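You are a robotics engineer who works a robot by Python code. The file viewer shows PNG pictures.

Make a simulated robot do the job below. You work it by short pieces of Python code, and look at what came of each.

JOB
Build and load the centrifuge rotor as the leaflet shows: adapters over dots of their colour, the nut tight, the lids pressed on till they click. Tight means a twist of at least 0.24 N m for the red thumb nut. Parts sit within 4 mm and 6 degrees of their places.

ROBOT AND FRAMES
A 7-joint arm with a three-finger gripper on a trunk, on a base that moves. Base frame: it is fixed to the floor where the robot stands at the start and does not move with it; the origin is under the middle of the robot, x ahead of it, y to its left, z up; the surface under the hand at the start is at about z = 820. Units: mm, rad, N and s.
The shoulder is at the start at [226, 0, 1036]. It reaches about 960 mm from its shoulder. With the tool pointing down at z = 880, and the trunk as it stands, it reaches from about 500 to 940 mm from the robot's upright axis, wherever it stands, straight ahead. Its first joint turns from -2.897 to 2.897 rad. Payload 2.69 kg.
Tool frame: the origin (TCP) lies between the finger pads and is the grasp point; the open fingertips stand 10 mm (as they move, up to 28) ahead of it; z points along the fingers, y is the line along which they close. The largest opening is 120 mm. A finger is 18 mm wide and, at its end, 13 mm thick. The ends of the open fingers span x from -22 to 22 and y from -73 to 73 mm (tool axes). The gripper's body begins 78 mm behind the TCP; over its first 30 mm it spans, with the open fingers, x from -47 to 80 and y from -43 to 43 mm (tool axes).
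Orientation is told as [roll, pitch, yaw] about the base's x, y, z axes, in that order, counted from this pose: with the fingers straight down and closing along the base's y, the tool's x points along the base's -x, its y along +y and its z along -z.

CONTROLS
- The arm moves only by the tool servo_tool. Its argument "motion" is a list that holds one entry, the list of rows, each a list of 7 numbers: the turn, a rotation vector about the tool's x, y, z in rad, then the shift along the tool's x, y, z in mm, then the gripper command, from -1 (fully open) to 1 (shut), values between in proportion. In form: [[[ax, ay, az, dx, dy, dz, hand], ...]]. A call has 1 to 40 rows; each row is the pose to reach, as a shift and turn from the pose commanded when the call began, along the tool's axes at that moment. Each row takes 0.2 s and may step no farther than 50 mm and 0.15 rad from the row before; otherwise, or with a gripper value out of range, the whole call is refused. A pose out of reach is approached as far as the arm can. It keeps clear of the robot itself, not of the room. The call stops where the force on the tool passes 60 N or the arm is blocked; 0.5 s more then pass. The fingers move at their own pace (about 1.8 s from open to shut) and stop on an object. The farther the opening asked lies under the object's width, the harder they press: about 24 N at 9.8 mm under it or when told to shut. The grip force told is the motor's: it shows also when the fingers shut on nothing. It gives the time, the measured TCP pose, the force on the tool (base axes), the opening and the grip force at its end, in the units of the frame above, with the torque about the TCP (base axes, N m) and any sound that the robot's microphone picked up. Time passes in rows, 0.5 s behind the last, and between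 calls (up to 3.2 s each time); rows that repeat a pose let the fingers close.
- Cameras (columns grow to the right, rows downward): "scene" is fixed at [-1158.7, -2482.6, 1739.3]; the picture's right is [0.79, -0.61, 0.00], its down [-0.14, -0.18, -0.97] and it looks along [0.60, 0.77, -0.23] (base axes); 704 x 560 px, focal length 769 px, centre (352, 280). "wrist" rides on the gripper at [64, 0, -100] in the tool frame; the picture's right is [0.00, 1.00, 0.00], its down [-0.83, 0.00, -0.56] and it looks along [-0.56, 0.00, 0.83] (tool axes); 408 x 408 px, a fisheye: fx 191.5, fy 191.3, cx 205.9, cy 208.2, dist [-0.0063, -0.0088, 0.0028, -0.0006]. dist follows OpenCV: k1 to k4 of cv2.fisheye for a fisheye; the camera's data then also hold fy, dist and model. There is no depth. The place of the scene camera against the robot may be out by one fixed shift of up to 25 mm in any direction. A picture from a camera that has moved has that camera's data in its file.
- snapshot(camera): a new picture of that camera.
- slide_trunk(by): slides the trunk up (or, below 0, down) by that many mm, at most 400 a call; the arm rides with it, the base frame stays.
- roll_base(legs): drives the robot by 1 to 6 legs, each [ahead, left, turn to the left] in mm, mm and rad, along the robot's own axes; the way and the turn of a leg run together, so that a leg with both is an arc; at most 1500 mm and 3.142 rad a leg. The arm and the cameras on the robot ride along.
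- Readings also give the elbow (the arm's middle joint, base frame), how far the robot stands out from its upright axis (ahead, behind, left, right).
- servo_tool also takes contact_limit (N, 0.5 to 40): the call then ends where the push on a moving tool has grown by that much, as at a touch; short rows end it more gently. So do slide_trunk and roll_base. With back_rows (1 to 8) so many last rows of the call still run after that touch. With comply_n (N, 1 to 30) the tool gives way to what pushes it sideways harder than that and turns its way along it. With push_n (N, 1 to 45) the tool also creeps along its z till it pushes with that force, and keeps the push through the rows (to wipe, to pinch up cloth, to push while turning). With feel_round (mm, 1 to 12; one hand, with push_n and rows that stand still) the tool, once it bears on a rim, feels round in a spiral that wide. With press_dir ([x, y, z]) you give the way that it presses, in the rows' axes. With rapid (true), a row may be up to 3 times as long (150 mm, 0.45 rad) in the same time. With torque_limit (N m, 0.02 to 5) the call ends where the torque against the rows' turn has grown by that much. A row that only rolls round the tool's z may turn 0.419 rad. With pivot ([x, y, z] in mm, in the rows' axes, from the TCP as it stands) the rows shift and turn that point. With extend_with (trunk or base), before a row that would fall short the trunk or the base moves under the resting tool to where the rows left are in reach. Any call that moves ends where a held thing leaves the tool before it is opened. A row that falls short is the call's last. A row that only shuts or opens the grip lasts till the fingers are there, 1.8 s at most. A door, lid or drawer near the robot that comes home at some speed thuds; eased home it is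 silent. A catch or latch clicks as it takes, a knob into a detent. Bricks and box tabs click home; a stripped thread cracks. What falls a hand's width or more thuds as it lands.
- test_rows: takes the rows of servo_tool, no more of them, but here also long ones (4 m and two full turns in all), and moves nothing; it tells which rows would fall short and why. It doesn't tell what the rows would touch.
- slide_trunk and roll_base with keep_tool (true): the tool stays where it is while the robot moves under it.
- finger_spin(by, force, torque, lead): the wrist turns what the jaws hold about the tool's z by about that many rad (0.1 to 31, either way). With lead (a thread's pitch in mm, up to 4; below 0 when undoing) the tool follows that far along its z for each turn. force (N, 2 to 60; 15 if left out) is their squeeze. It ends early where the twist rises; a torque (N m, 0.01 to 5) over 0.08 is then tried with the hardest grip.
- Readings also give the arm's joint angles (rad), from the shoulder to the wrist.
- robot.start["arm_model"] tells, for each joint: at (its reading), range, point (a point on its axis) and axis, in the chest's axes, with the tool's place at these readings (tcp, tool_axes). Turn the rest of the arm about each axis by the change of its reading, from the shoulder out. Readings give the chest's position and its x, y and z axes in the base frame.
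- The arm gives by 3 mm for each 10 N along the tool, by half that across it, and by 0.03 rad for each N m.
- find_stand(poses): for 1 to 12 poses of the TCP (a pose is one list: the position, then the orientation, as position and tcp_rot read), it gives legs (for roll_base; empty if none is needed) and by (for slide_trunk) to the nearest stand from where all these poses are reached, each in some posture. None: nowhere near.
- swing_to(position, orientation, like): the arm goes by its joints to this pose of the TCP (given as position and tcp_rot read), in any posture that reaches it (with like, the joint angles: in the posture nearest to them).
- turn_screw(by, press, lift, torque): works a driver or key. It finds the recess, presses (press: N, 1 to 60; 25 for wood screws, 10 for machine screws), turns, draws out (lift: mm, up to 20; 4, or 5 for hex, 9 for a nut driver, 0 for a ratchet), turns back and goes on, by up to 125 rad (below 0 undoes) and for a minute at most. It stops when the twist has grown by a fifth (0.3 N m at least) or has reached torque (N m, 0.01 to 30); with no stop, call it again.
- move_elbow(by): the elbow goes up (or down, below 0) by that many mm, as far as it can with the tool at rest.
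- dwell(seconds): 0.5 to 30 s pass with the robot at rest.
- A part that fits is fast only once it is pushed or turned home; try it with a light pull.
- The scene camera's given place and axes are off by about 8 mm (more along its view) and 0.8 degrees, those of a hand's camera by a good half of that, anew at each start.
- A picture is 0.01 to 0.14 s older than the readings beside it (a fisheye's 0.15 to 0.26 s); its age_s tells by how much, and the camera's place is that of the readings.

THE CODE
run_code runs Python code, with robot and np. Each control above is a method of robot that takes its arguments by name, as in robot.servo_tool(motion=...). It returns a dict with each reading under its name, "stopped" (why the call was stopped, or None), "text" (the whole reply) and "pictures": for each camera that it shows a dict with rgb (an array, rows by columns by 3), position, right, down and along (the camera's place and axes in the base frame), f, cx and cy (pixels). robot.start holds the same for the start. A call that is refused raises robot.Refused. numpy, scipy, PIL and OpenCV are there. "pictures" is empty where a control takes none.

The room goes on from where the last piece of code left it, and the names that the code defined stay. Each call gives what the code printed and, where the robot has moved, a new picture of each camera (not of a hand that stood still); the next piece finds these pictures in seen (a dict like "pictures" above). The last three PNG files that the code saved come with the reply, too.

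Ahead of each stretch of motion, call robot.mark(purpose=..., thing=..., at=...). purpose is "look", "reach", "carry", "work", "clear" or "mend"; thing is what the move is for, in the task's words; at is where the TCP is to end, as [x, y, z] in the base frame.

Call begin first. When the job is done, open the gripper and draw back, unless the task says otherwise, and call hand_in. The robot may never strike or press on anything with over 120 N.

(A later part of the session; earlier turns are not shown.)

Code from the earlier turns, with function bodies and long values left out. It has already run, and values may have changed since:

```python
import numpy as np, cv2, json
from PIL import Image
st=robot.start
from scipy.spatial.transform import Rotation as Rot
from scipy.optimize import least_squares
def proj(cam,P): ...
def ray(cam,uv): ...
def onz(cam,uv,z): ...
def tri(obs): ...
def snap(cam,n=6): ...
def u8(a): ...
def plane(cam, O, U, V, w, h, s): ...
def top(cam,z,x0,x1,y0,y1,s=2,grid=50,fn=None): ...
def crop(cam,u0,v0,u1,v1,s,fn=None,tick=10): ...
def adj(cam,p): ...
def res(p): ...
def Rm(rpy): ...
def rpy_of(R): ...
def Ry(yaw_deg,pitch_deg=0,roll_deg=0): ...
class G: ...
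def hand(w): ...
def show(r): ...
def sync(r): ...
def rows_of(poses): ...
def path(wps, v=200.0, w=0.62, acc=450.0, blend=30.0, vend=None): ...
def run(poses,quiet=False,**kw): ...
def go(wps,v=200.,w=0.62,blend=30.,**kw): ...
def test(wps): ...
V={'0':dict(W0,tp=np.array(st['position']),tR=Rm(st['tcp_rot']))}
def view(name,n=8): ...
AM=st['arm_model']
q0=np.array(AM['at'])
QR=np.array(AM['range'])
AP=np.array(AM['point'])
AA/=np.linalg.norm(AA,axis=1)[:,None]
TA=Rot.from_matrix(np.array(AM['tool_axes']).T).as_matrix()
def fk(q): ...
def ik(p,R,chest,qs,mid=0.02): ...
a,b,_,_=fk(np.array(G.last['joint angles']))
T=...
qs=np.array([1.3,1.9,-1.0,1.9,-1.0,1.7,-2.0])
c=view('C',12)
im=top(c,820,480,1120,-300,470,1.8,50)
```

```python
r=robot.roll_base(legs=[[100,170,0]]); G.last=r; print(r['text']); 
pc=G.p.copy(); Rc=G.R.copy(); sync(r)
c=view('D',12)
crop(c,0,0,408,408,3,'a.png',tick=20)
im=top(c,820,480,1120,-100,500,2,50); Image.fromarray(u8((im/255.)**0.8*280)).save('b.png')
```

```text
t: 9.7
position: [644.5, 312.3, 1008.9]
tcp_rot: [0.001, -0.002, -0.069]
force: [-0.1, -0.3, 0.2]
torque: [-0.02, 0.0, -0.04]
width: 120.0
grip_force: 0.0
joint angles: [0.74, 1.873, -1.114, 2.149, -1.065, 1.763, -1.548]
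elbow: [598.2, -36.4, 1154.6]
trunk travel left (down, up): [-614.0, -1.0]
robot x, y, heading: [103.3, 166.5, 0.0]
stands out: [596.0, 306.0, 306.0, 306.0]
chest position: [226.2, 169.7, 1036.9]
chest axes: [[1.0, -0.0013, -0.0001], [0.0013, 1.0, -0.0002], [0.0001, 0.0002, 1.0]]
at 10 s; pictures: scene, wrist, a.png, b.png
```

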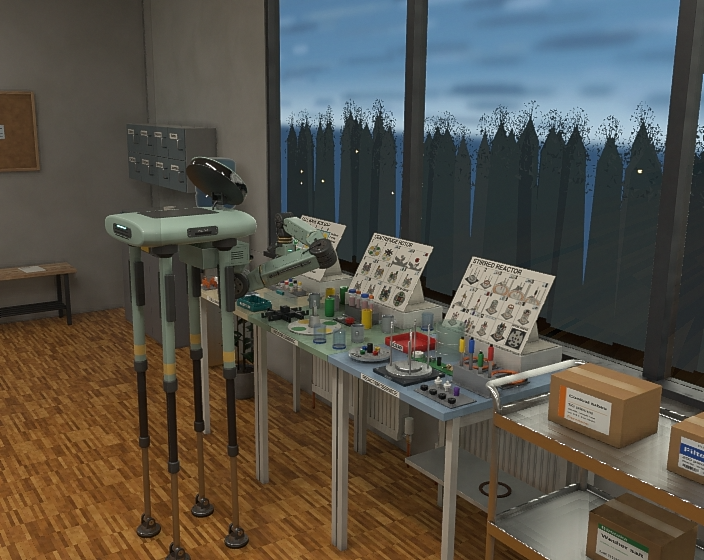

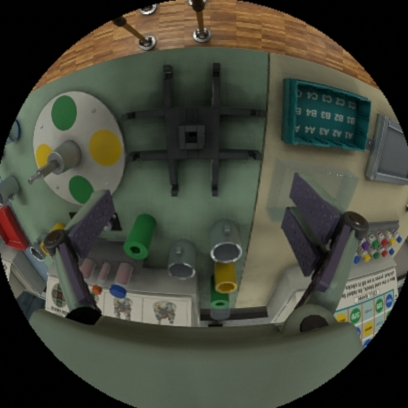

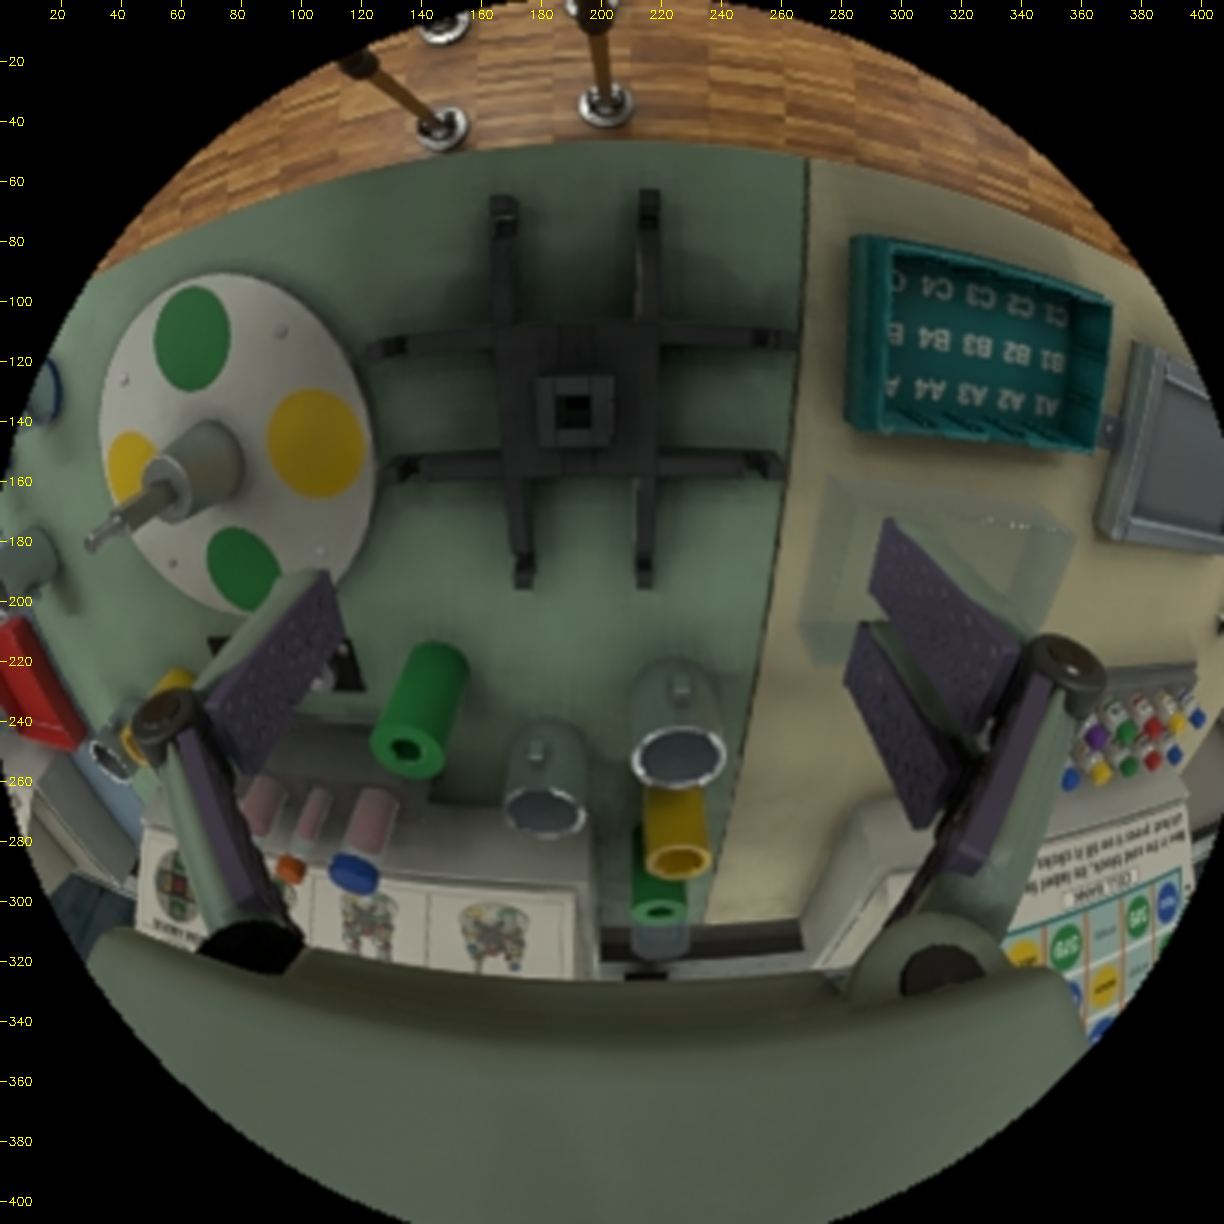

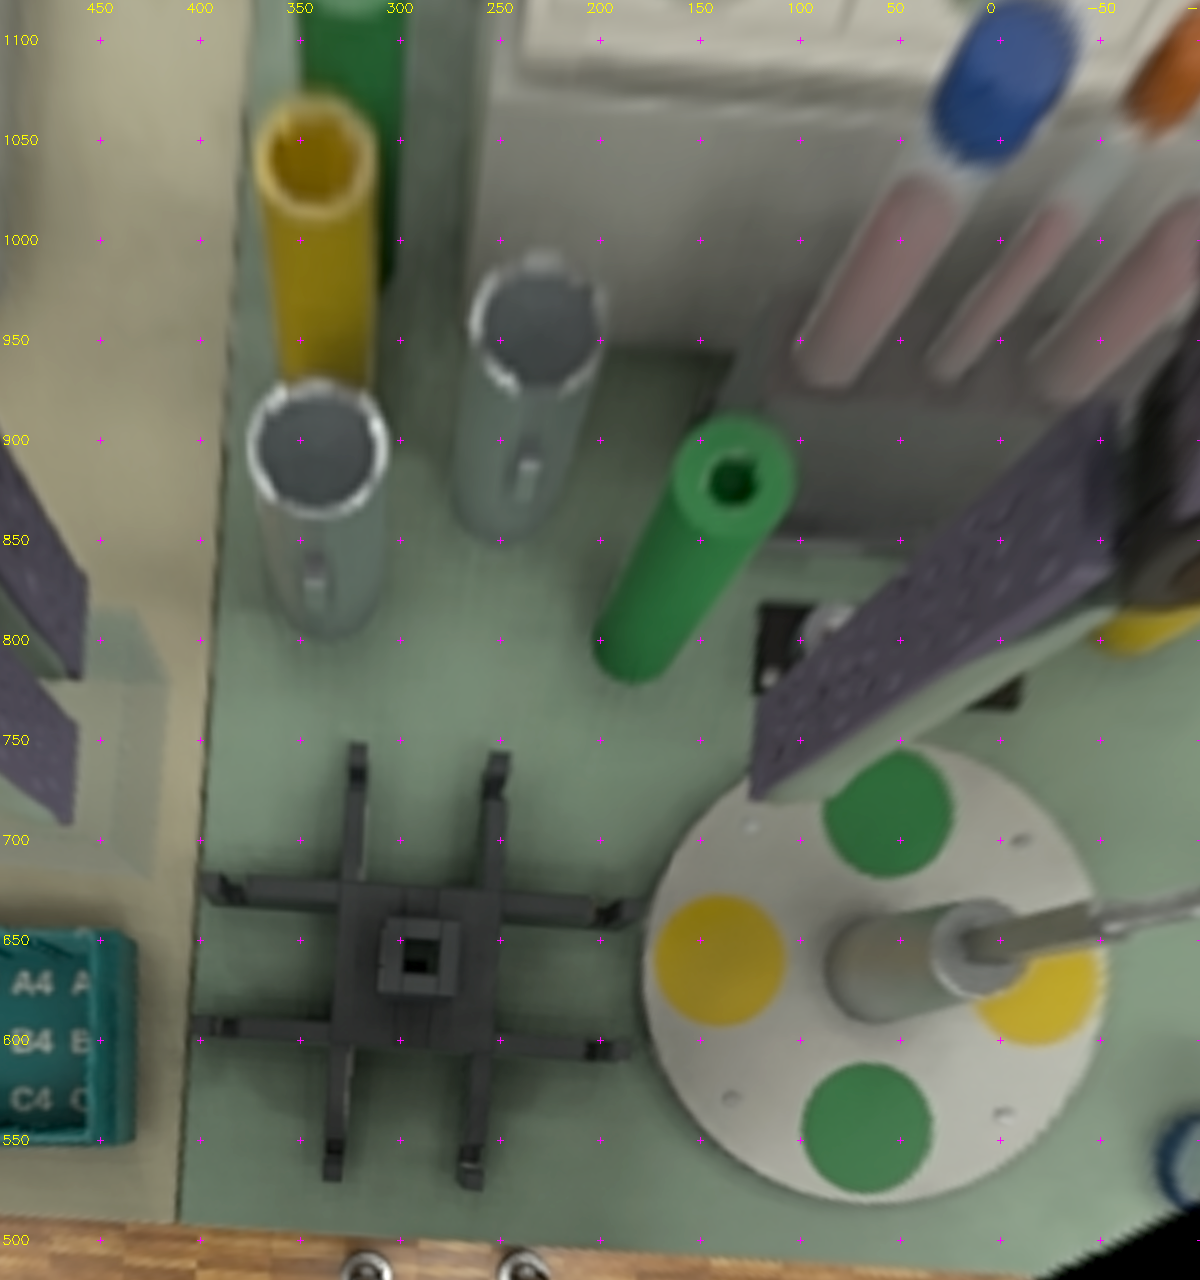

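```python
from scipy.ndimage import map_coordinates, gaussian_filter
G.p=pc+np.array([100.7,169.7,0.5])+np.array([-0.0013*145,0.0013*420,0]); G.R=Rot.from_rotvec([0,0,0.0013]).as_matrix()@Rc
CN=np.array([[0,1,0],[-0.83,0,-0.56],[-0.56,0,0.83]]).T
for k,c in V.items():
    M=np.array([c['right'],c['down'],c['along']]).T
    print(k,(c['tR'].T@(c['position']-c['tp'])).round(2),(c['tR'].T@M).T.round(4).tolist())
c=V['D']; 
fp=np.array([[9,-60,10],[-9,-60,10],[22,60,10],[4,60,10],[-4,60,10],[-22,60,10.]])
print(proj(c,c['tp']+fp@c['tR'].T).round(1))
a=crop(V['D'],85,170,135,270,10,tick=5); b=crop(V['B'],270,165,345,280,9,tick=5); a2=crop(V['B'],60,180,125,270,10,tick=5)
Image.fromarray(u8((a2/255.)**0.7*300)).save('a.png'); Image.fromarray(u8((crop(V['D'],270,165,345,280,10,tick=5)/255.)**0.7*300)).save('b.png')
```

```text
0 [ 65.5   -0.77 -99.63] [[0.0032, 1.0, 0.0017], [-0.8312, 0.0036, -0.5559], [-0.556, 0.0003, 0.8312]]
A [  66.23    0.56 -100.43] [[0.0039, 1.0, 0.0007], [-0.8299, 0.0037, -0.5579], [-0.5579, 0.0015, 0.8299]]
B [  64.61   -0.65 -101.84] [[0.0057, 1.0, -0.0019], [-0.8295, 0.0037, -0.5585], [-0.5583, 0.0047, 0.8296]]
C [  63.91   -0.44 -101.36] [[0.0032, 1.0, 0.0005], [-0.8321, 0.0028, -0.5546], [-0.5546, 0.0013, 0.8321]]
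D [  65.77    0.25 -100.73] [[0.0058, 1.0, 0.0014], [-0.8297, 0.0056, -0.5581], [-0.5582, 0.0021, 0.8297]]
[[119.2 186.7]
 [124.5 208.1]
 [295.2 170.6]
 [289.9 193.8]
 [287.4 203.3]
 [282.  222.7]]
at 10 s; pictures: a.png, b.png
```

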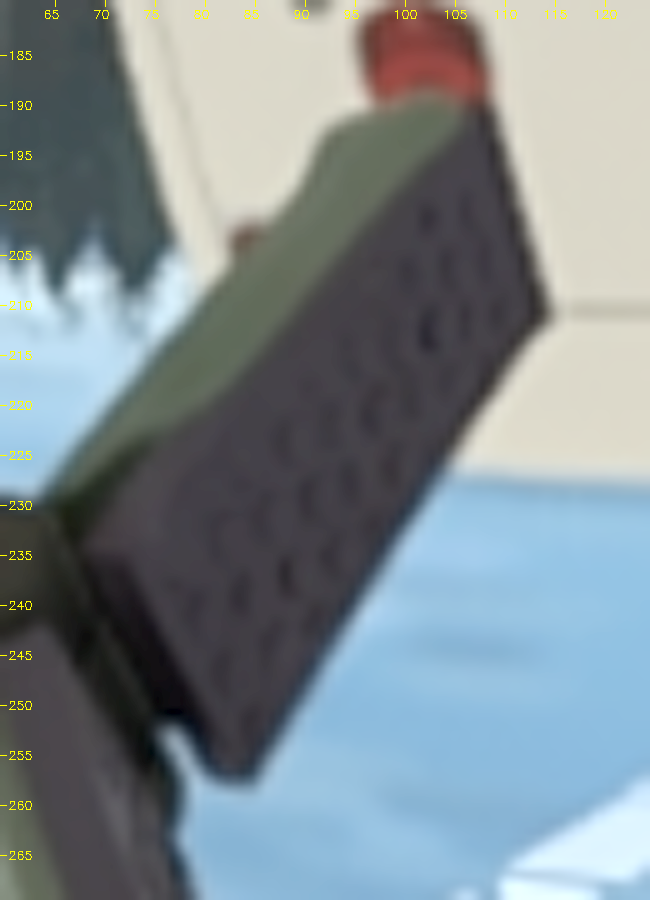

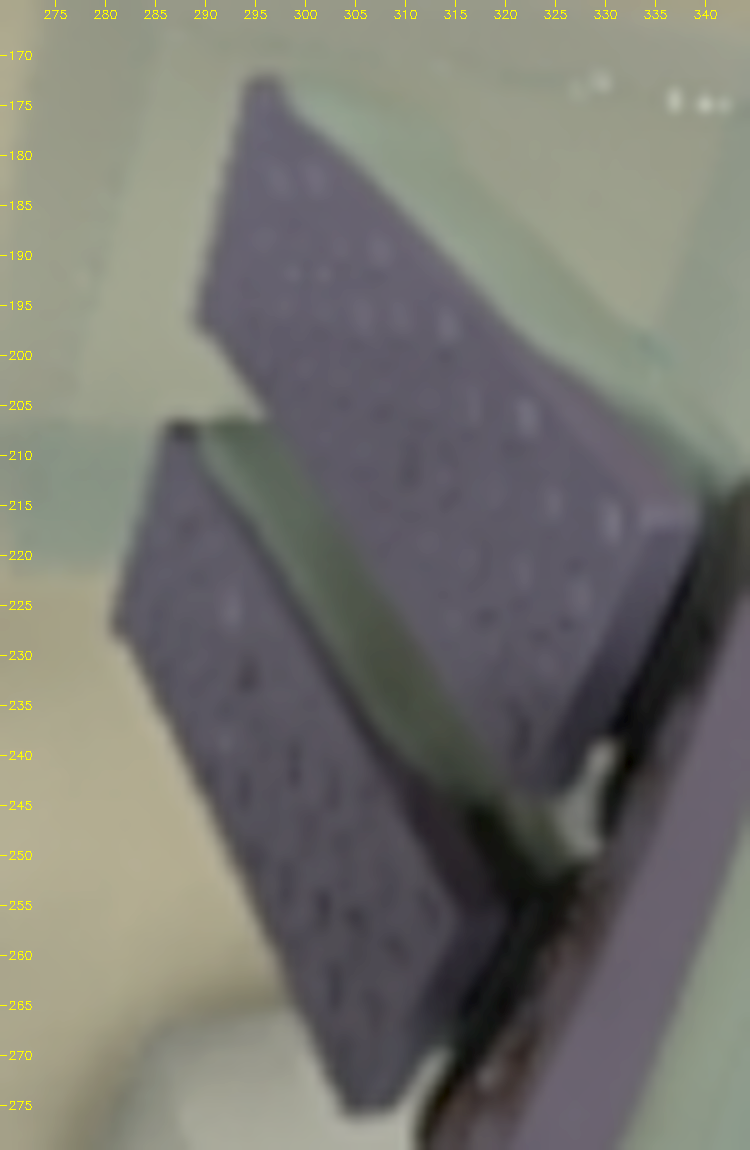

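```python
def camM(c): return np.array([c['right'],c['down'],c['along']]).T
def ortho(M):
    u,_,vt=np.linalg.svd(M); return u@vt
CAL=np.zeros(6)
def cc(c,cal=None,n=None):
    cal=CAL if cal is None else cal
    if n is None: n=c.get('n',np.zeros(6))
    M=ortho(camM(c)); M2=Rot.from_rotvec(n[:3]).as_matrix()@M@Rot.from_rotvec(cal[:3]).as_matrix()
    d=dict(c); d['position']=c['position']+M@cal[3:6]+n[3:6]; d['right'],d['down'],d['along']=M2.T
    return d
def circ(C,r,a): return np.asarray(C,float)+r*np.stack([np.cos(a),np.sin(a),0*a],-1)
def edgepts(cam,P,T,wcol=None,half=3.,minc=6.,sign=0):
    # P: 3D points on a predicted edge, T: small 3D step across it (outward); gives subpixel edge points
    q=proj(cam,P); n=proj(cam,P+T*0.1)-q
    t=np.gradient(q,axis=0); t/=np.linalg.norm(t,axis=1)[:,None]+1e-9
    nn=np.stack([t[:,1],-t[:,0]],1); nn*=np.sign((nn*n).sum(1))[:,None]
    s=np.arange(-half-1,half+1.01,0.125); X=q[:,None]+nn[:,None]*s[None,:,None]
    im=cam['rgb'].astype(np.float32)
    pr=np.stack([map_coordinates(im[...,k],[X[...,1],X[...,0]],order=3,mode='nearest') for k in range(3)],-1)
    g=(pr[:,8:]-pr[:,:-8]); sg=(s[8:]+s[:-8])/2
    g=np.linalg.norm(g,axis=-1) if wcol is None else g@np.asarray(wcol,float)
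    if wcol is not None and sign==0: g=np.abs(g)
    if sign: g=g*sign
    i=g.argmax(1); m=g.max(1); ok=(m>minc)&(i>1)&(i<len(sg)-2)
    off=np.array([ (lambda w:(w*sg).sum()/max(w.sum(),1e-9))(np.maximum(g[j]-0.6*m[j],0)*(np.abs(sg-sg[i[j]])<1.2)) for j in range(len(q))])
    E=q+nn*off[:,None]
    ok&=np.hypot(E[:,0]-205.9,E[:,1]-208.2)<203
    return E,ok,m
def cedges(cam,C,r,n=48,a0=0,a1=2*np.pi,**kw):
    a=np.linspace(a0,a1,n,endpoint=False); E,ok,m=edgepts(cam,circ(C,r,a),circ([0,0,0],1,a),**kw); return E[ok]
def cres(cam,E,C,r):
    P=onz(cam,E,C[2]); a=np.arctan2(P[:,1]-C[1],P[:,0]-C[0])
    q=proj(cam,circ(C,r,a)); t=proj(cam,circ(C,r,a+0.01))-q; t/=np.linalg.norm(t,axis=1)[:,None]
    return (E-q)[:,0]*t[:,1]-(E-q)[:,1]*t[:,0]
def cfit(cam,E,C,r,fixr=False):
    def rs(p): return cres(cam,E,np.array([p[0],p[1],C[2]]),r if fixr else p[2])
    s=least_squares(rs,[C[0],C[1],r],loss='soft_l1',f_scale=0.2); return np.array([s.x[0],s.x[1],C[2]]),(r if fixr else s.x[2]),np.abs(s.fun)
init={'0':dict(gn=(562,86),yr=(636,0)),'A':dict(gf=(712,74),yl=(639,158),yr=(629,0)),'C':dict(gn=(558,74),gf=(717,63),yl=(642,148),yr=(632,-11)),'D':dict(gn=(556,66),gf=(714,55),yl=(640,140),yr=(629,-19))}
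OBS=[]
for v,dd in init.items():
    c=V[v]
    for nm,xy in dd.items():
        C=np.array([*xy,820.]); r=32.5
        wc=[0,0,1.] if nm[0]=='y' else [1.,0,0]
        for it in range(3):
            E=cedges(c,C,r,64,wcol=wc,sign=1,half=3 if it==0 else 1.5,minc=18)
            C,r,e=cfit(c,E,C,r)
        E=E[e<0.45]; OBS.append((v,nm,E)); print(v,nm,C.round(1),round(r,2),len(E),np.median(e).round(2))
```

```text
0 gn [562.2  85.4 820. ] 32.54 51 0.04
0 yr [635.6   1.5 820. ] 32.22 49 0.05
A gf [712.2  74.4 820. ] 32.78 64 0.04
A yl [638.5 158.  820. ] 32.46 47 0.08
A yr [6.288e+02 5.000e-01 8.200e+02] 32.49 64 0.04
C gn [558.1  74.2 820. ] 33.05 64 0.08
C gf [716.3  64.5 820. ] 32.39 40 0.16
C yl [642.5 148.5 820. ] 32.76 64 0.06
C yr [631.9  -9.8 820. ] 32.57 59 0.08
D gn [556.   66.7 820. ] 32.86 64 0.06
D gf [713.8  56.1 820. ] 32.64 49 0.06
D yl [639.8 140.3 820. ] 32.68 64 0.04
D yr [630.4 -16.4 820. ] 32.7 37 0.2
at 10 s; pictures: none, as the robot has not moved
```

```python
FOBS=np.array([[108.8,188.8],[114.3,211.2],[294.3,171.9],[288.8,196.7],[286.0,206.6],[280.4,227.6]])
names=['gn','gf','yl','yr']; vs=['0','A','C','D']
def unpack(p):
    return p[:6],p[6:14].reshape(4,2),p[14],p[15],p[16:16+6*len(vs)].reshape(-1,6),p[-3:]
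def rs(p,usef=True):
    cal,xy,z,r,N,b=unpack(p); o=[]
    for v,nm,E in OBS:
        n=N[vs.index(v)].copy()
        if v=='D': n[3:5]+=b[:2]; n[2]+=b[2]
        e=cres(cc(V[v],cal,n),E,np.r_[xy[names.index(nm)],z],r); o.append(e/0.12/np.sqrt(len(E)/5))
    o.append((N/np.array([.0015]*3+[.5]*3)).ravel()); o.append(cal/np.array([.008]*3+[4]*3)); o.append(b/np.array([BS,BS,BS*0.001]))
    if usef:
        for v in vs:
            c=V[v]; o.append(((proj(cc(c,cal,np.zeros(6)),c['tp']+fp@c['tR'].T)-FOBS)/4).ravel())
    return np.concatenate(o)
p0=np.r_[np.zeros(6),558,74,714,64,640,148,630,-10,828,32,np.zeros(24),0,0,0]
for BS in (0.01,4):
  for uf in (False,True):
    s=least_squares(rs,p0,args=(uf,),x_scale='jac'); cal,xy,z,r,N,b=unpack(s.x)
    cov=np.linalg.inv(s.jac.T@s.jac); sd=np.sqrt(np.diag(cov))
    print(BS,uf,'cost',round(2*s.cost,1),'cal',cal.round(4),'sd',sd[:6].round(4),'z',round(z,1),round(sd[14],1),'r',round(r,2),'b',b.round(3),'ctr',xy.mean(0).round(1)); print(xy.round(1).tolist()); print(np.c_[N[:,:3]*1000,N[:,3:]].round(1))
    c=V['D']; print((proj(cc(c,cal,np.zeros(6)),c['tp']+fp@c['tR'].T)-FOBS).round(1).tolist())
```

```text
0.01 False cost 105.7 cal [-5.0000e-04 -1.8000e-03 -5.8000e-03  3.0900e-01  1.3866e+00  7.6080e-01] sd [1.9000e-03 1.5000e-03 1.7000e-03 3.9370e+00 1.9200e+00 1.9907e+00] z 833.7 2.2 r 31.32 b [-0.  0. -0.] ctr [633.4  71.7]
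[[557.8, 76.3], [709.0, 67.1], [637.9, 147.4], [629.0, -3.9]]
[[ 2.3 -0.6  0.7 -0.1  0.4  0.4]
 [-0.9  0.5 -0.3 -0.  -0.5  0. ]
 [-0.7 -2.6  0.5  0.7 -0.3 -0.4]
 [-0.7  2.8 -1.2 -0.6  0.4  0. ]]
[[10.1, -4.8], [9.8, -5.6], [1.5, -3.2], [1.5, -4.6], [1.8, -4.9], [1.9, -6.2]]
0.01 True cost 121.0 cal [ 1.0000e-04 -1.2000e-03 -6.7000e-03  4.7897e+00 -2.0302e+00  5.0830e+00] sd [0.0018 0.0014 0.0016 0.6943 0.5722 1.1446] z 827.8 1.2 r 31.36 b [-0.  0. -0.] ctr [633.7  76.2]
[[558.0, 80.7], [709.4, 71.7], [638.1, 152.0], [629.4, 0.5]]
[[ 1.8 -1.8 -0.   0.3  0.3  0.4]
 [-0.9  2.3  0.2 -0.6 -0.5 -0. ]
 [-0.8 -3.   0.6  0.9 -0.4 -0.4]
 [-0.5  2.3 -1.1 -0.5  0.6  0. ]]
[[1.5, -0.3], [1.9, -0.9], [-1.5, 0.5], [-1.7, -0.0], [-1.4, -0.1], [-1.5, -1.1]]
4 False cost 97.0 cal [-6.0000e-04  6.0000e-04 -8.5000e-03  1.4790e-01  1.4536e+00  9.7640e-01] sd [1.9000e-03 1.7000e-03 2.0000e-03 3.9377e+00 1.9901e+00 2.0709e+00] z 832.8 2.7 r 31.4 b [-2.243e+00  1.688e+00 -1.000e-03] ctr [633.3  72.4]
[[557.5, 76.7], [709.1, 68.0], [637.5, 148.2], [629.2, -3.4]]
[[ 1.5 -0.7  0.3 -0.   0.2  0.3]
 [ 0.2  0.5 -0.3 -0.  -0.2  0. ]
 [-0.5 -1.6  0.4  0.1 -0.1 -0.4]
 [-1.2  1.9 -0.1 -0.   0.  -0. ]]
[[9.8, -5.2], [9.4, -5.9], [1.5, -3.1], [1.4, -4.4], [1.7, -4.8], [1.7, -6.1]]
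4 True cost 110.9 cal [-0.0000e+00  1.1000e-03 -8.9000e-03  4.5002e+00 -2.0420e+00  5.3211e+00] sd [0.0018 0.0016 0.0019 0.7043 0.5761 1.1565] z 826.2 1.5 r 31.5 b [-1.656e+00  2.700e+00 -1.000e-03] ctr [633.9  77.1]
[[557.9, 81.3], [710.0, 72.7], [638.1, 153.2], [629.8, 1.0]]
[[ 0.8 -1.8 -0.4  0.2 -0.   0.4]
 [ 0.1  2.   0.1 -0.5 -0.2  0. ]
 [-0.  -2.2  0.7  0.3  0.1 -0.4]
 [-1.1  1.7 -0.1 -0.   0.  -0. ]]
[[1.3, -0.6], [1.6, -1.1], [-1.3, 0.6], [-1.6, 0.1], [-1.4, 0.1], [-1.5, -0.9]]
at 10 s; pictures: none, as the robot has not moved
```

```python
BS=1.0
s=least_squares(rs,p0,args=(True,),x_scale='jac'); cal,xy,z,r,N,b=unpack(s.x); CAL=cal.copy(); print(cal.round(4),z,xy.mean(0),b)
for v,n in zip(vs,N):
    n=n.copy()
    if v=='D': n[3:5]+=b[:2]; n[2]+=b[2]
    V[v]['n']=n
print('dot axis',np.degrees(np.arctan2(*(xy[1]-xy[0])[::-1])),np.degrees(np.arctan2(*(xy[2]-xy[3])[::-1]))-90)
def gam(im,g=0.6,k=300): return u8((np.clip(im,0,255)/255.)**g*k)
def sv(im,fn): Image.fromarray(im).save(fn)
sv(gam(top(cc(V['D']),838,515,755,175,415,5,20),0.6,420),'a.png')
sv(gam(top(cc(V['C']),838,515,755,175,415,5,20),0.6,420),'b.png')
sv(gam(top(cc(V['0']),838,515,755,175,415,5,20),0.6,420),'c.png')
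```

```text
[-0.      0.     -0.0079  4.6332 -2.0333  5.1849] 827.0832648020313 [633.79905457  76.62807199] [-9.74550107e-01  1.27843457e+00 -2.76413971e-04]
dot axis -3.2969450013798838 -3.193406410638829
at 10 s; pictures: a.png, b.png, c.png
```

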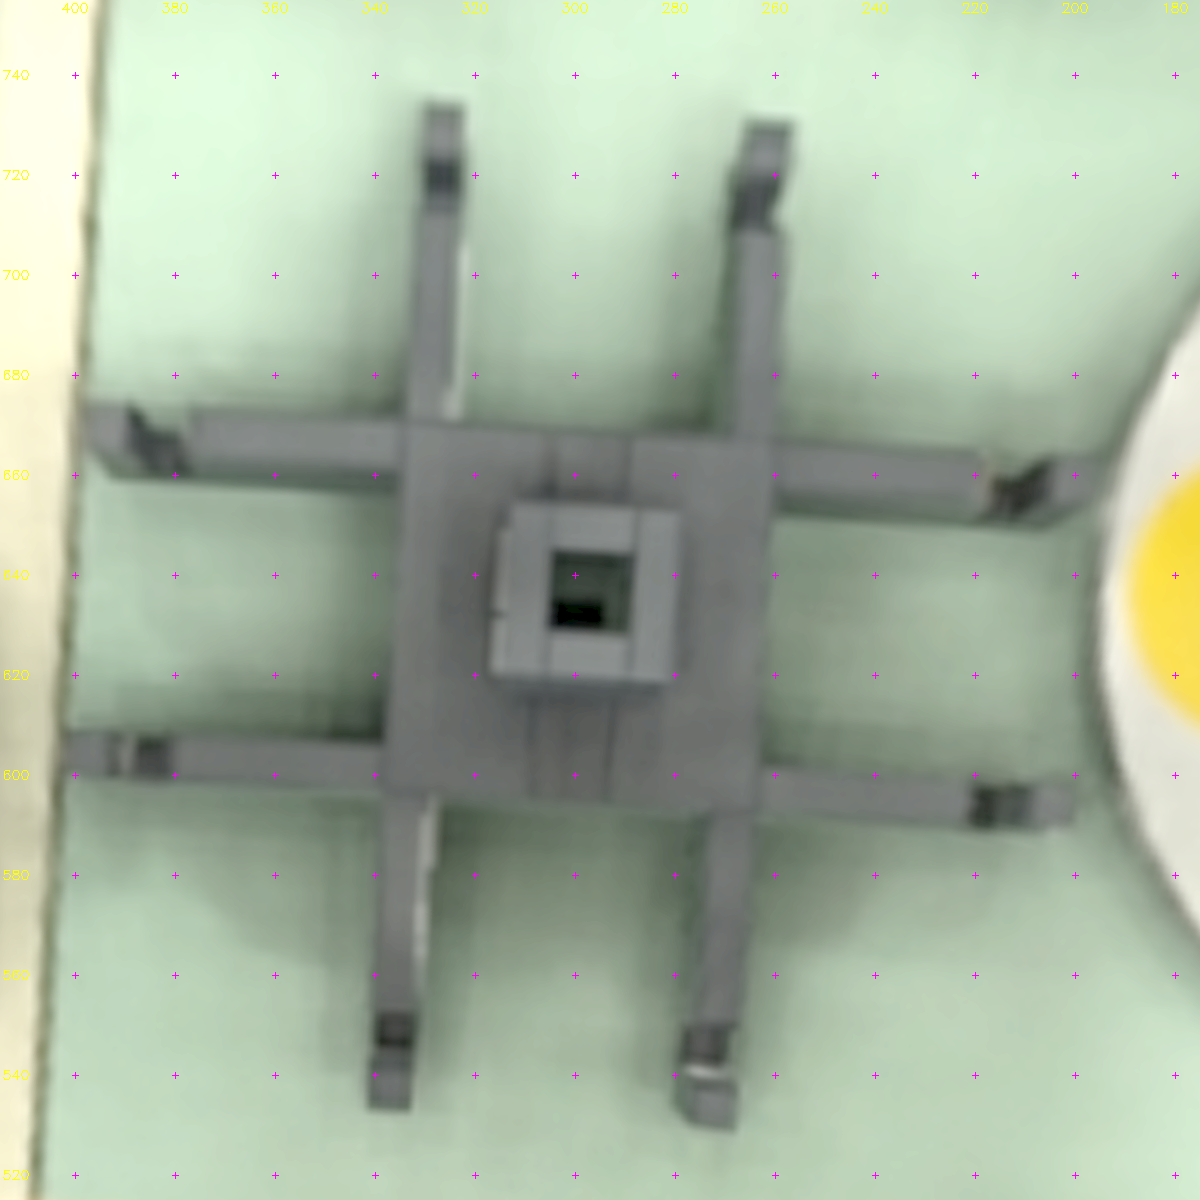

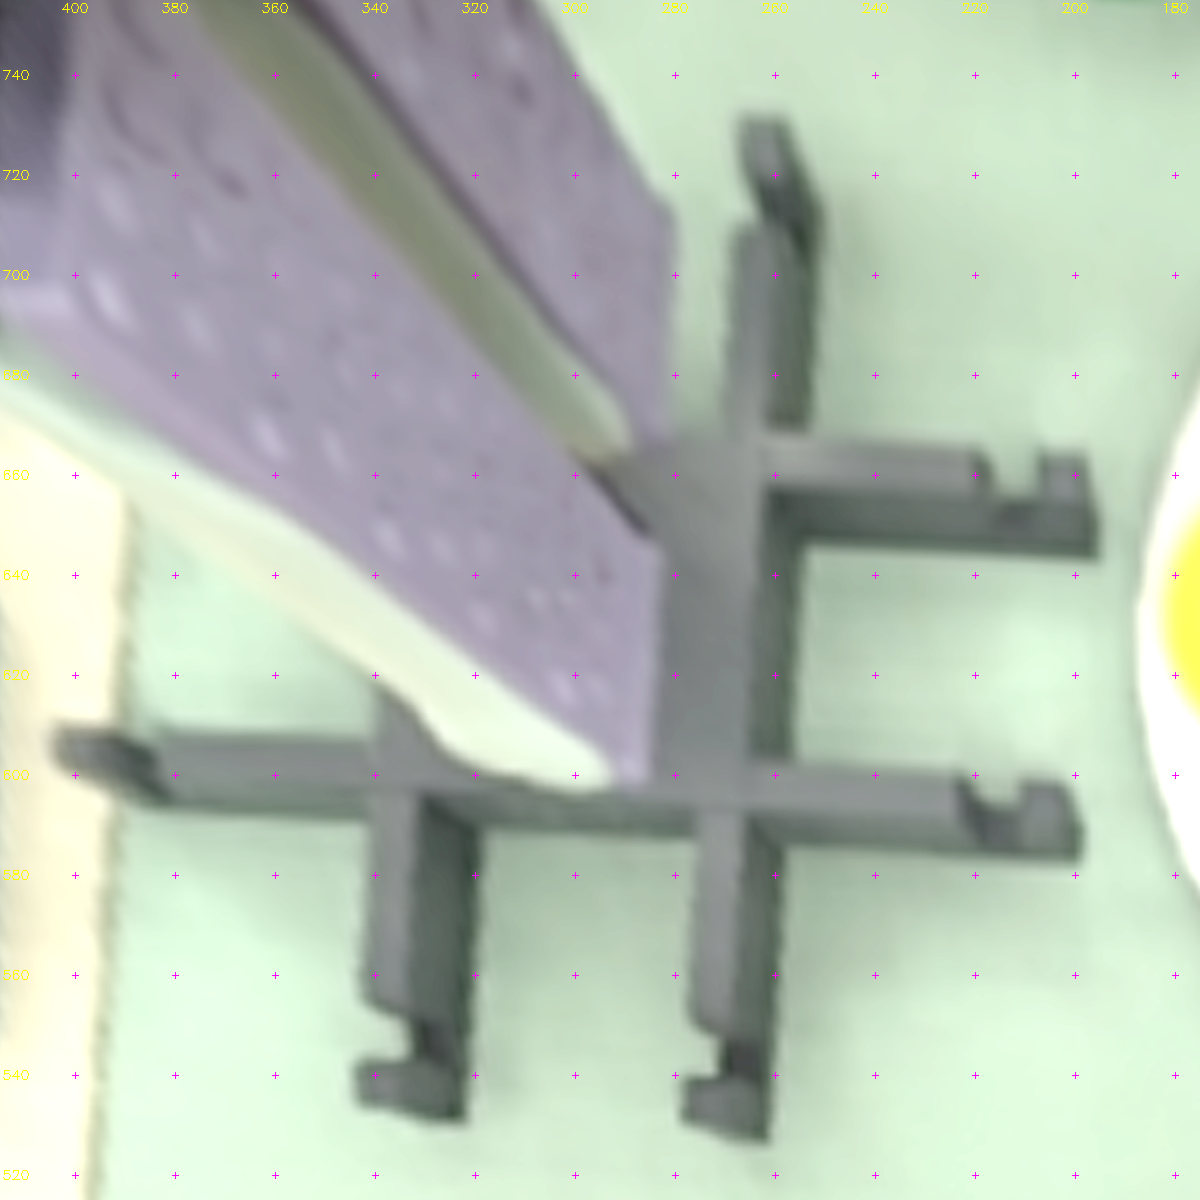

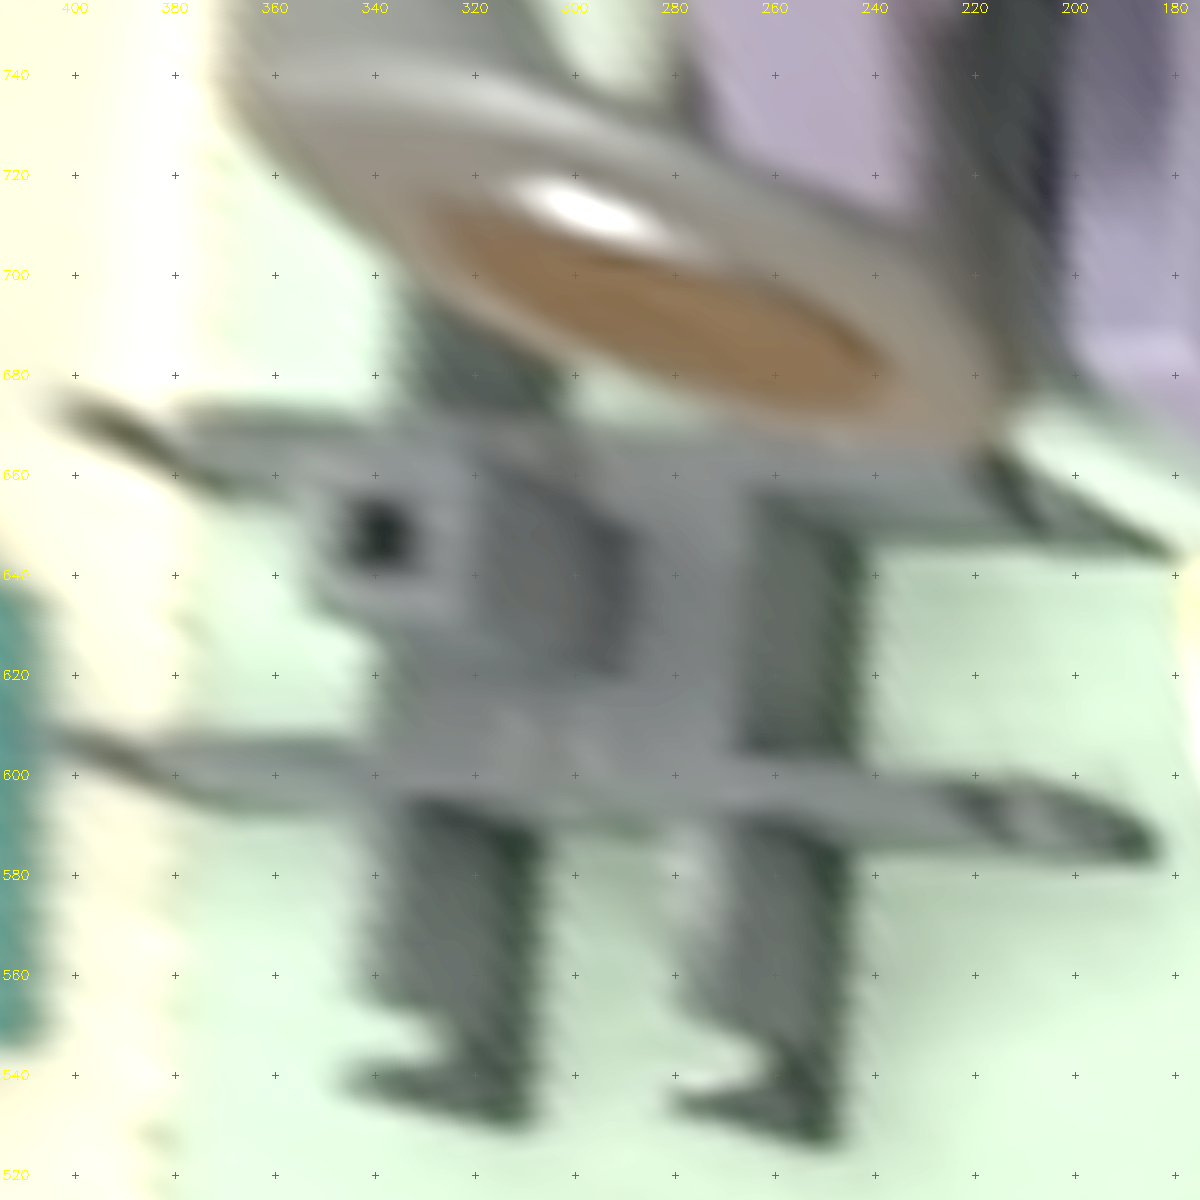

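```python
YAW=-3.25
robot.mark(purpose='reach',thing='rotor yoke',at=[631.5,299.3,872])
r=go([([631.5,299.3,915],Ry(YAW),56)],v=120); c=view('E',12)
sv(gam(crop(c,80,60,330,310,5,tick=10),0.7,330),'a.png')
sv(gam(top(cc(c),841,515,755,175,415,5,20),0.6,420),'b.png')
print(c['position'],c['tp'])
```

```text
t 12.0 pos [630.0, 296.6, 913.6] rpy [-0.2 -0.2 -3.5] F [-0.2, 0.2, 0.3] T [-0.02, 0.01, 0.03] w 56.1 gf 0.2 stop None
   q [0.806, 1.749, -1.286, 2.335, -1.248, 1.651, -1.517] elbow [593.2, -60.2, 1109.9]
   > joints allow a turn about the tool's z of: [4.712, -1.571]
   err [-1.5 -2.7 -1.4] [-0.24 -0.16 -0.25]
[ 563.7  301.4 1014.1] [630.  296.6 913.6]
at 12 s; pictures: scene, wrist, a.png, b.png
```

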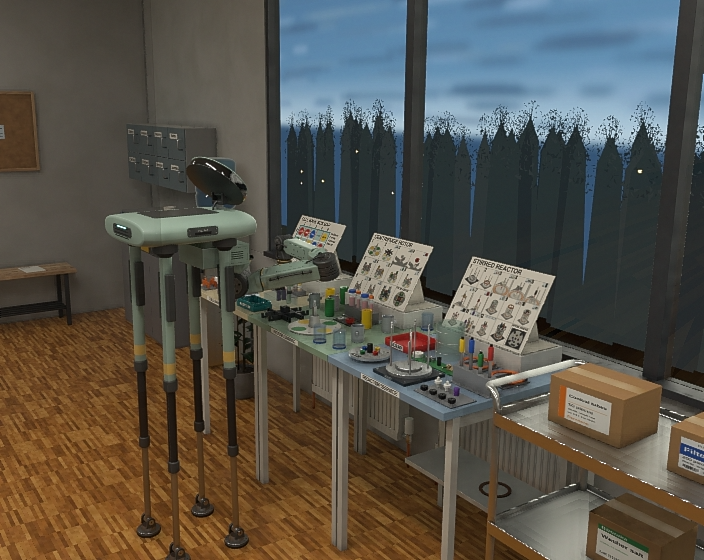

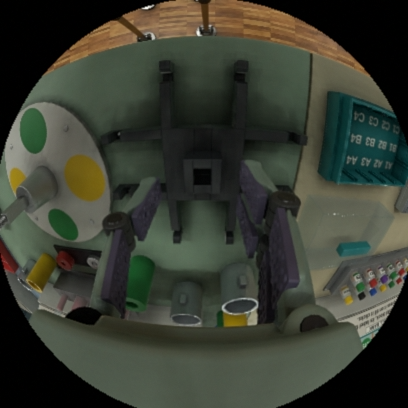

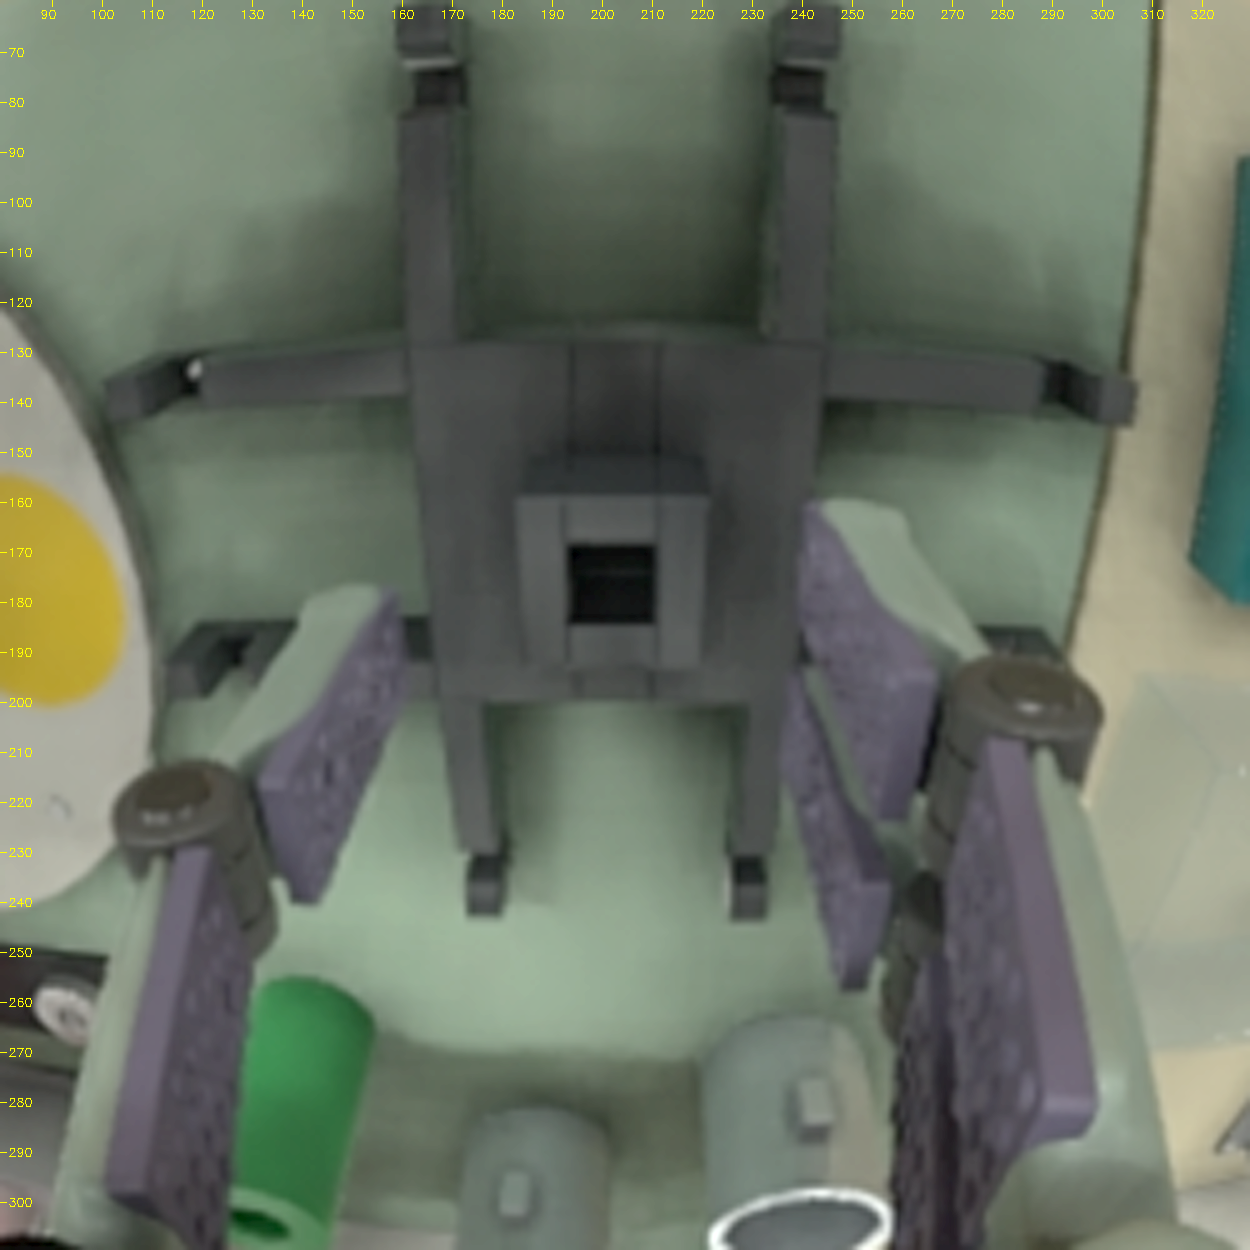

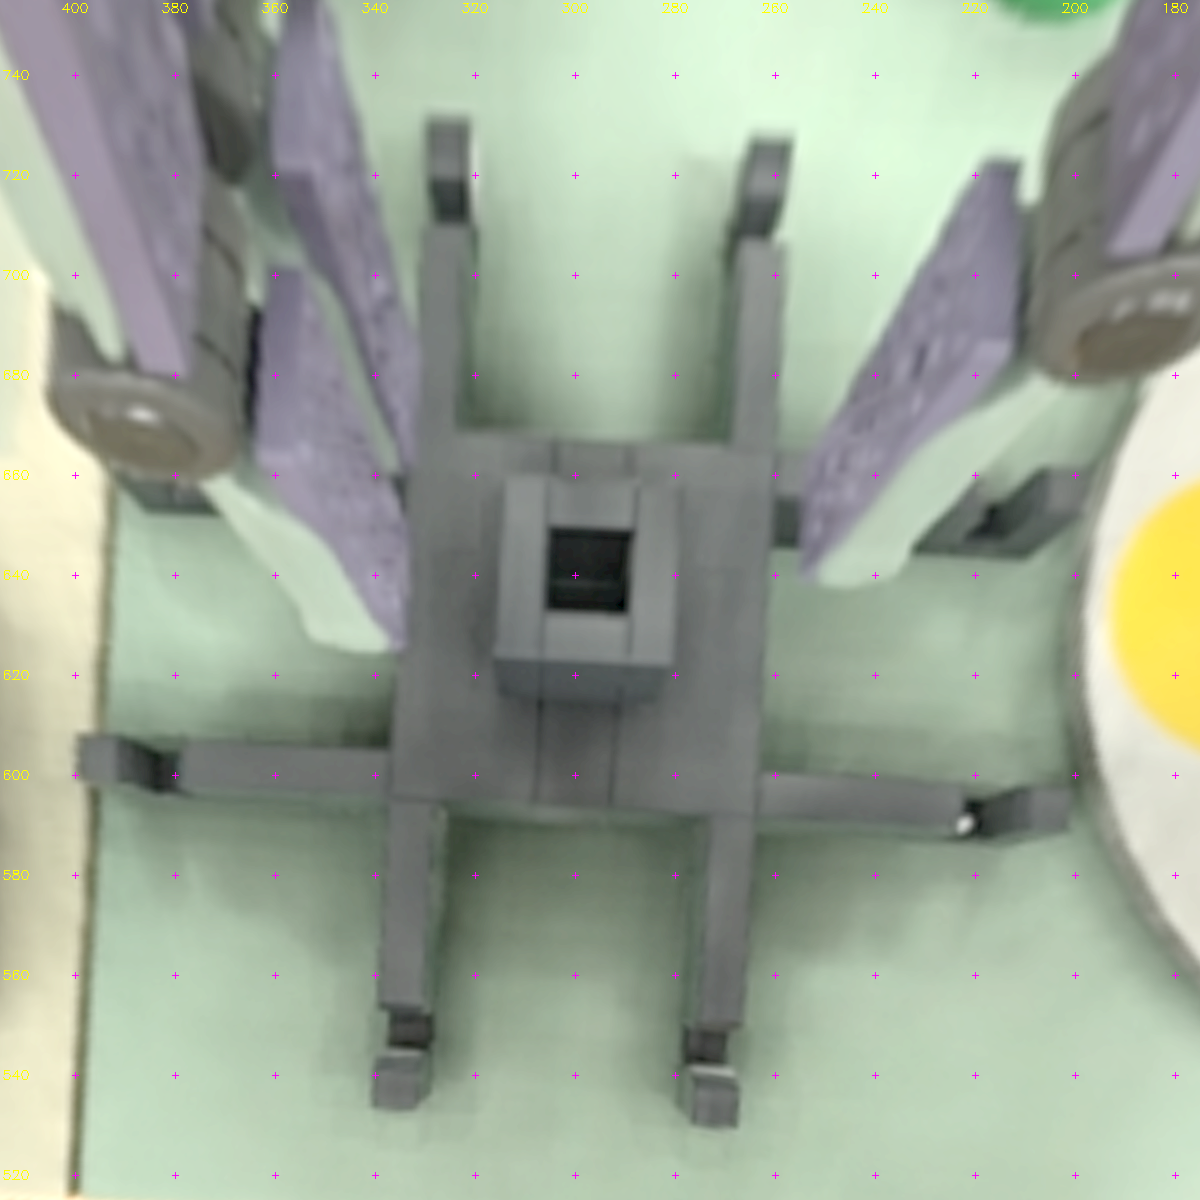

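```python
# nominal mount as the mean over views; tool pose of a view from both readings
def mount():
    P=[];Q=[]
    for c in V.values():
        P.append(c['tR'].T@(c['position']-c['tp'])); Q.append(Rot.from_matrix(c['tR'].T@ortho(camM(c))).as_quat())
    return np.mean(P,0),Rot.from_quat(Q).mean().as_matrix(),np.std(P,0)
MP,MR,sdm=mount(); print(MP,sdm,MR.T.round(4))
def toolcam(c):
    d=dict(c); d['position']=MP.copy(); d['right'],d['down'],d['along']=MR.T; d['n']=np.zeros(6); return cc(d)
TC=toolcam(V['E']); print('cam in tool',TC['position'])
def onx(cam,uv,x):
    d=ray(cam,uv); return cam['position']+d*(x-cam['position'][0])/d[0]
print(onx(TC,(159,177.3),9),onx(TC,(240.3,160.3),22),onx(TC,(237,193.5),-4))
for uv,x in zip(FOBS,fp[:,0]): print(onx(TC,uv,x).round(1))
def tp2(v,z,x,y): return proj(cc(V[v]),[x,y,z])
print('hole',tri([(cc(V['E']),tp2('E',841,641.2,297.3)),(cc(V['D']),tp2('D',838,636.8,296.8)),(cc(V['0']),tp2('0',838,647.6,338.8))]))
for a,b in (((728+3,325.2),(734.5,326.3)),((533.5,336),(533.3,337))):
    print('arm end',tri([(cc(V['E']),tp2('E',841,*a)),(cc(V['D']),tp2('D',838,*b))]))
def side(cam,C,z0,z1,w,s):
    # picture of the upright plane through C that faces the camera
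    d=np.r_[np.asarray(C[:2])-cam['position'][:2],0]; d/=np.linalg.norm(d); U=np.array([d[1],-d[0],0])
    im=plane(cam,np.r_[C[:2],z1]-U*w/2,U,[0,0,-1],w,z1-z0,s).copy()
    for z in range(int(np.ceil(z0/10)*10),int(z1),10):
        y=int((z1-z)*s); cv2.line(im,(0,y),(8,y),(255,255,0),1); cv2.putText(im,str(z),(10,y+4),cv2.FONT_HERSHEY_SIMPLEX,0.4,(255,255,0),1)
    for u in range(-int(w/2//10)*10,int(w/2),10):
        x=int((u+w/2)*s); cv2.line(im,(x,0),(x,14 if u==0 else 7),(255,0,255),1); cv2.line(im,(x,im.shape[0]-(14 if u==0 else 7)),(x,im.shape[0]),(255,0,255),1)
    return im
SP=np.array([633.8,76.6])
sv(np.hstack([gam(side(cc(V[v]),SP,810,990,70,5.5),0.8,290) for v in 'ACDE']),'a.png')
```

```text
[  65.3628151    -0.11631302 -100.78208792] [0.84453096 0.52084311 0.69650324] [[ 4.700e-03  1.000e+00  1.000e-04]
 [-8.307e-01  3.900e-03 -5.568e-01]
 [-5.568e-01  2.500e-03  8.307e-01]]
cam in tool [ 64.18668393   4.52207893 -95.3427335 ]
[  9.         -28.44587996  25.4392023 ] [22.         27.51940935 25.81335113] [-4.         27.5838745  26.27656444]
[  9.  -61.    9.2]
[ -9.  -61.1   8.6]
[22.  60.9 10.4]
[ 4.  60.8  9.6]
[-4.  60.6  9.6]
[-22.   60.4   8.5]
hole (array([630.40253216, 299.08888078, 865.36806352]), [array([0.7, 0.3]), array([-0.4, -0.3]), array([-0.1,  0.1])])
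arm end (array([735.66403875, 326.03599199, 836.17227301]), [array([ 0.2, -0.1]), array([-0.2,  0.1])])
arm end (array([532.52868948, 337.14418877, 834.73639904]), [array([0. , 0.2]), array([-0. , -0.1])])
at 12 s; pictures: a.png
```

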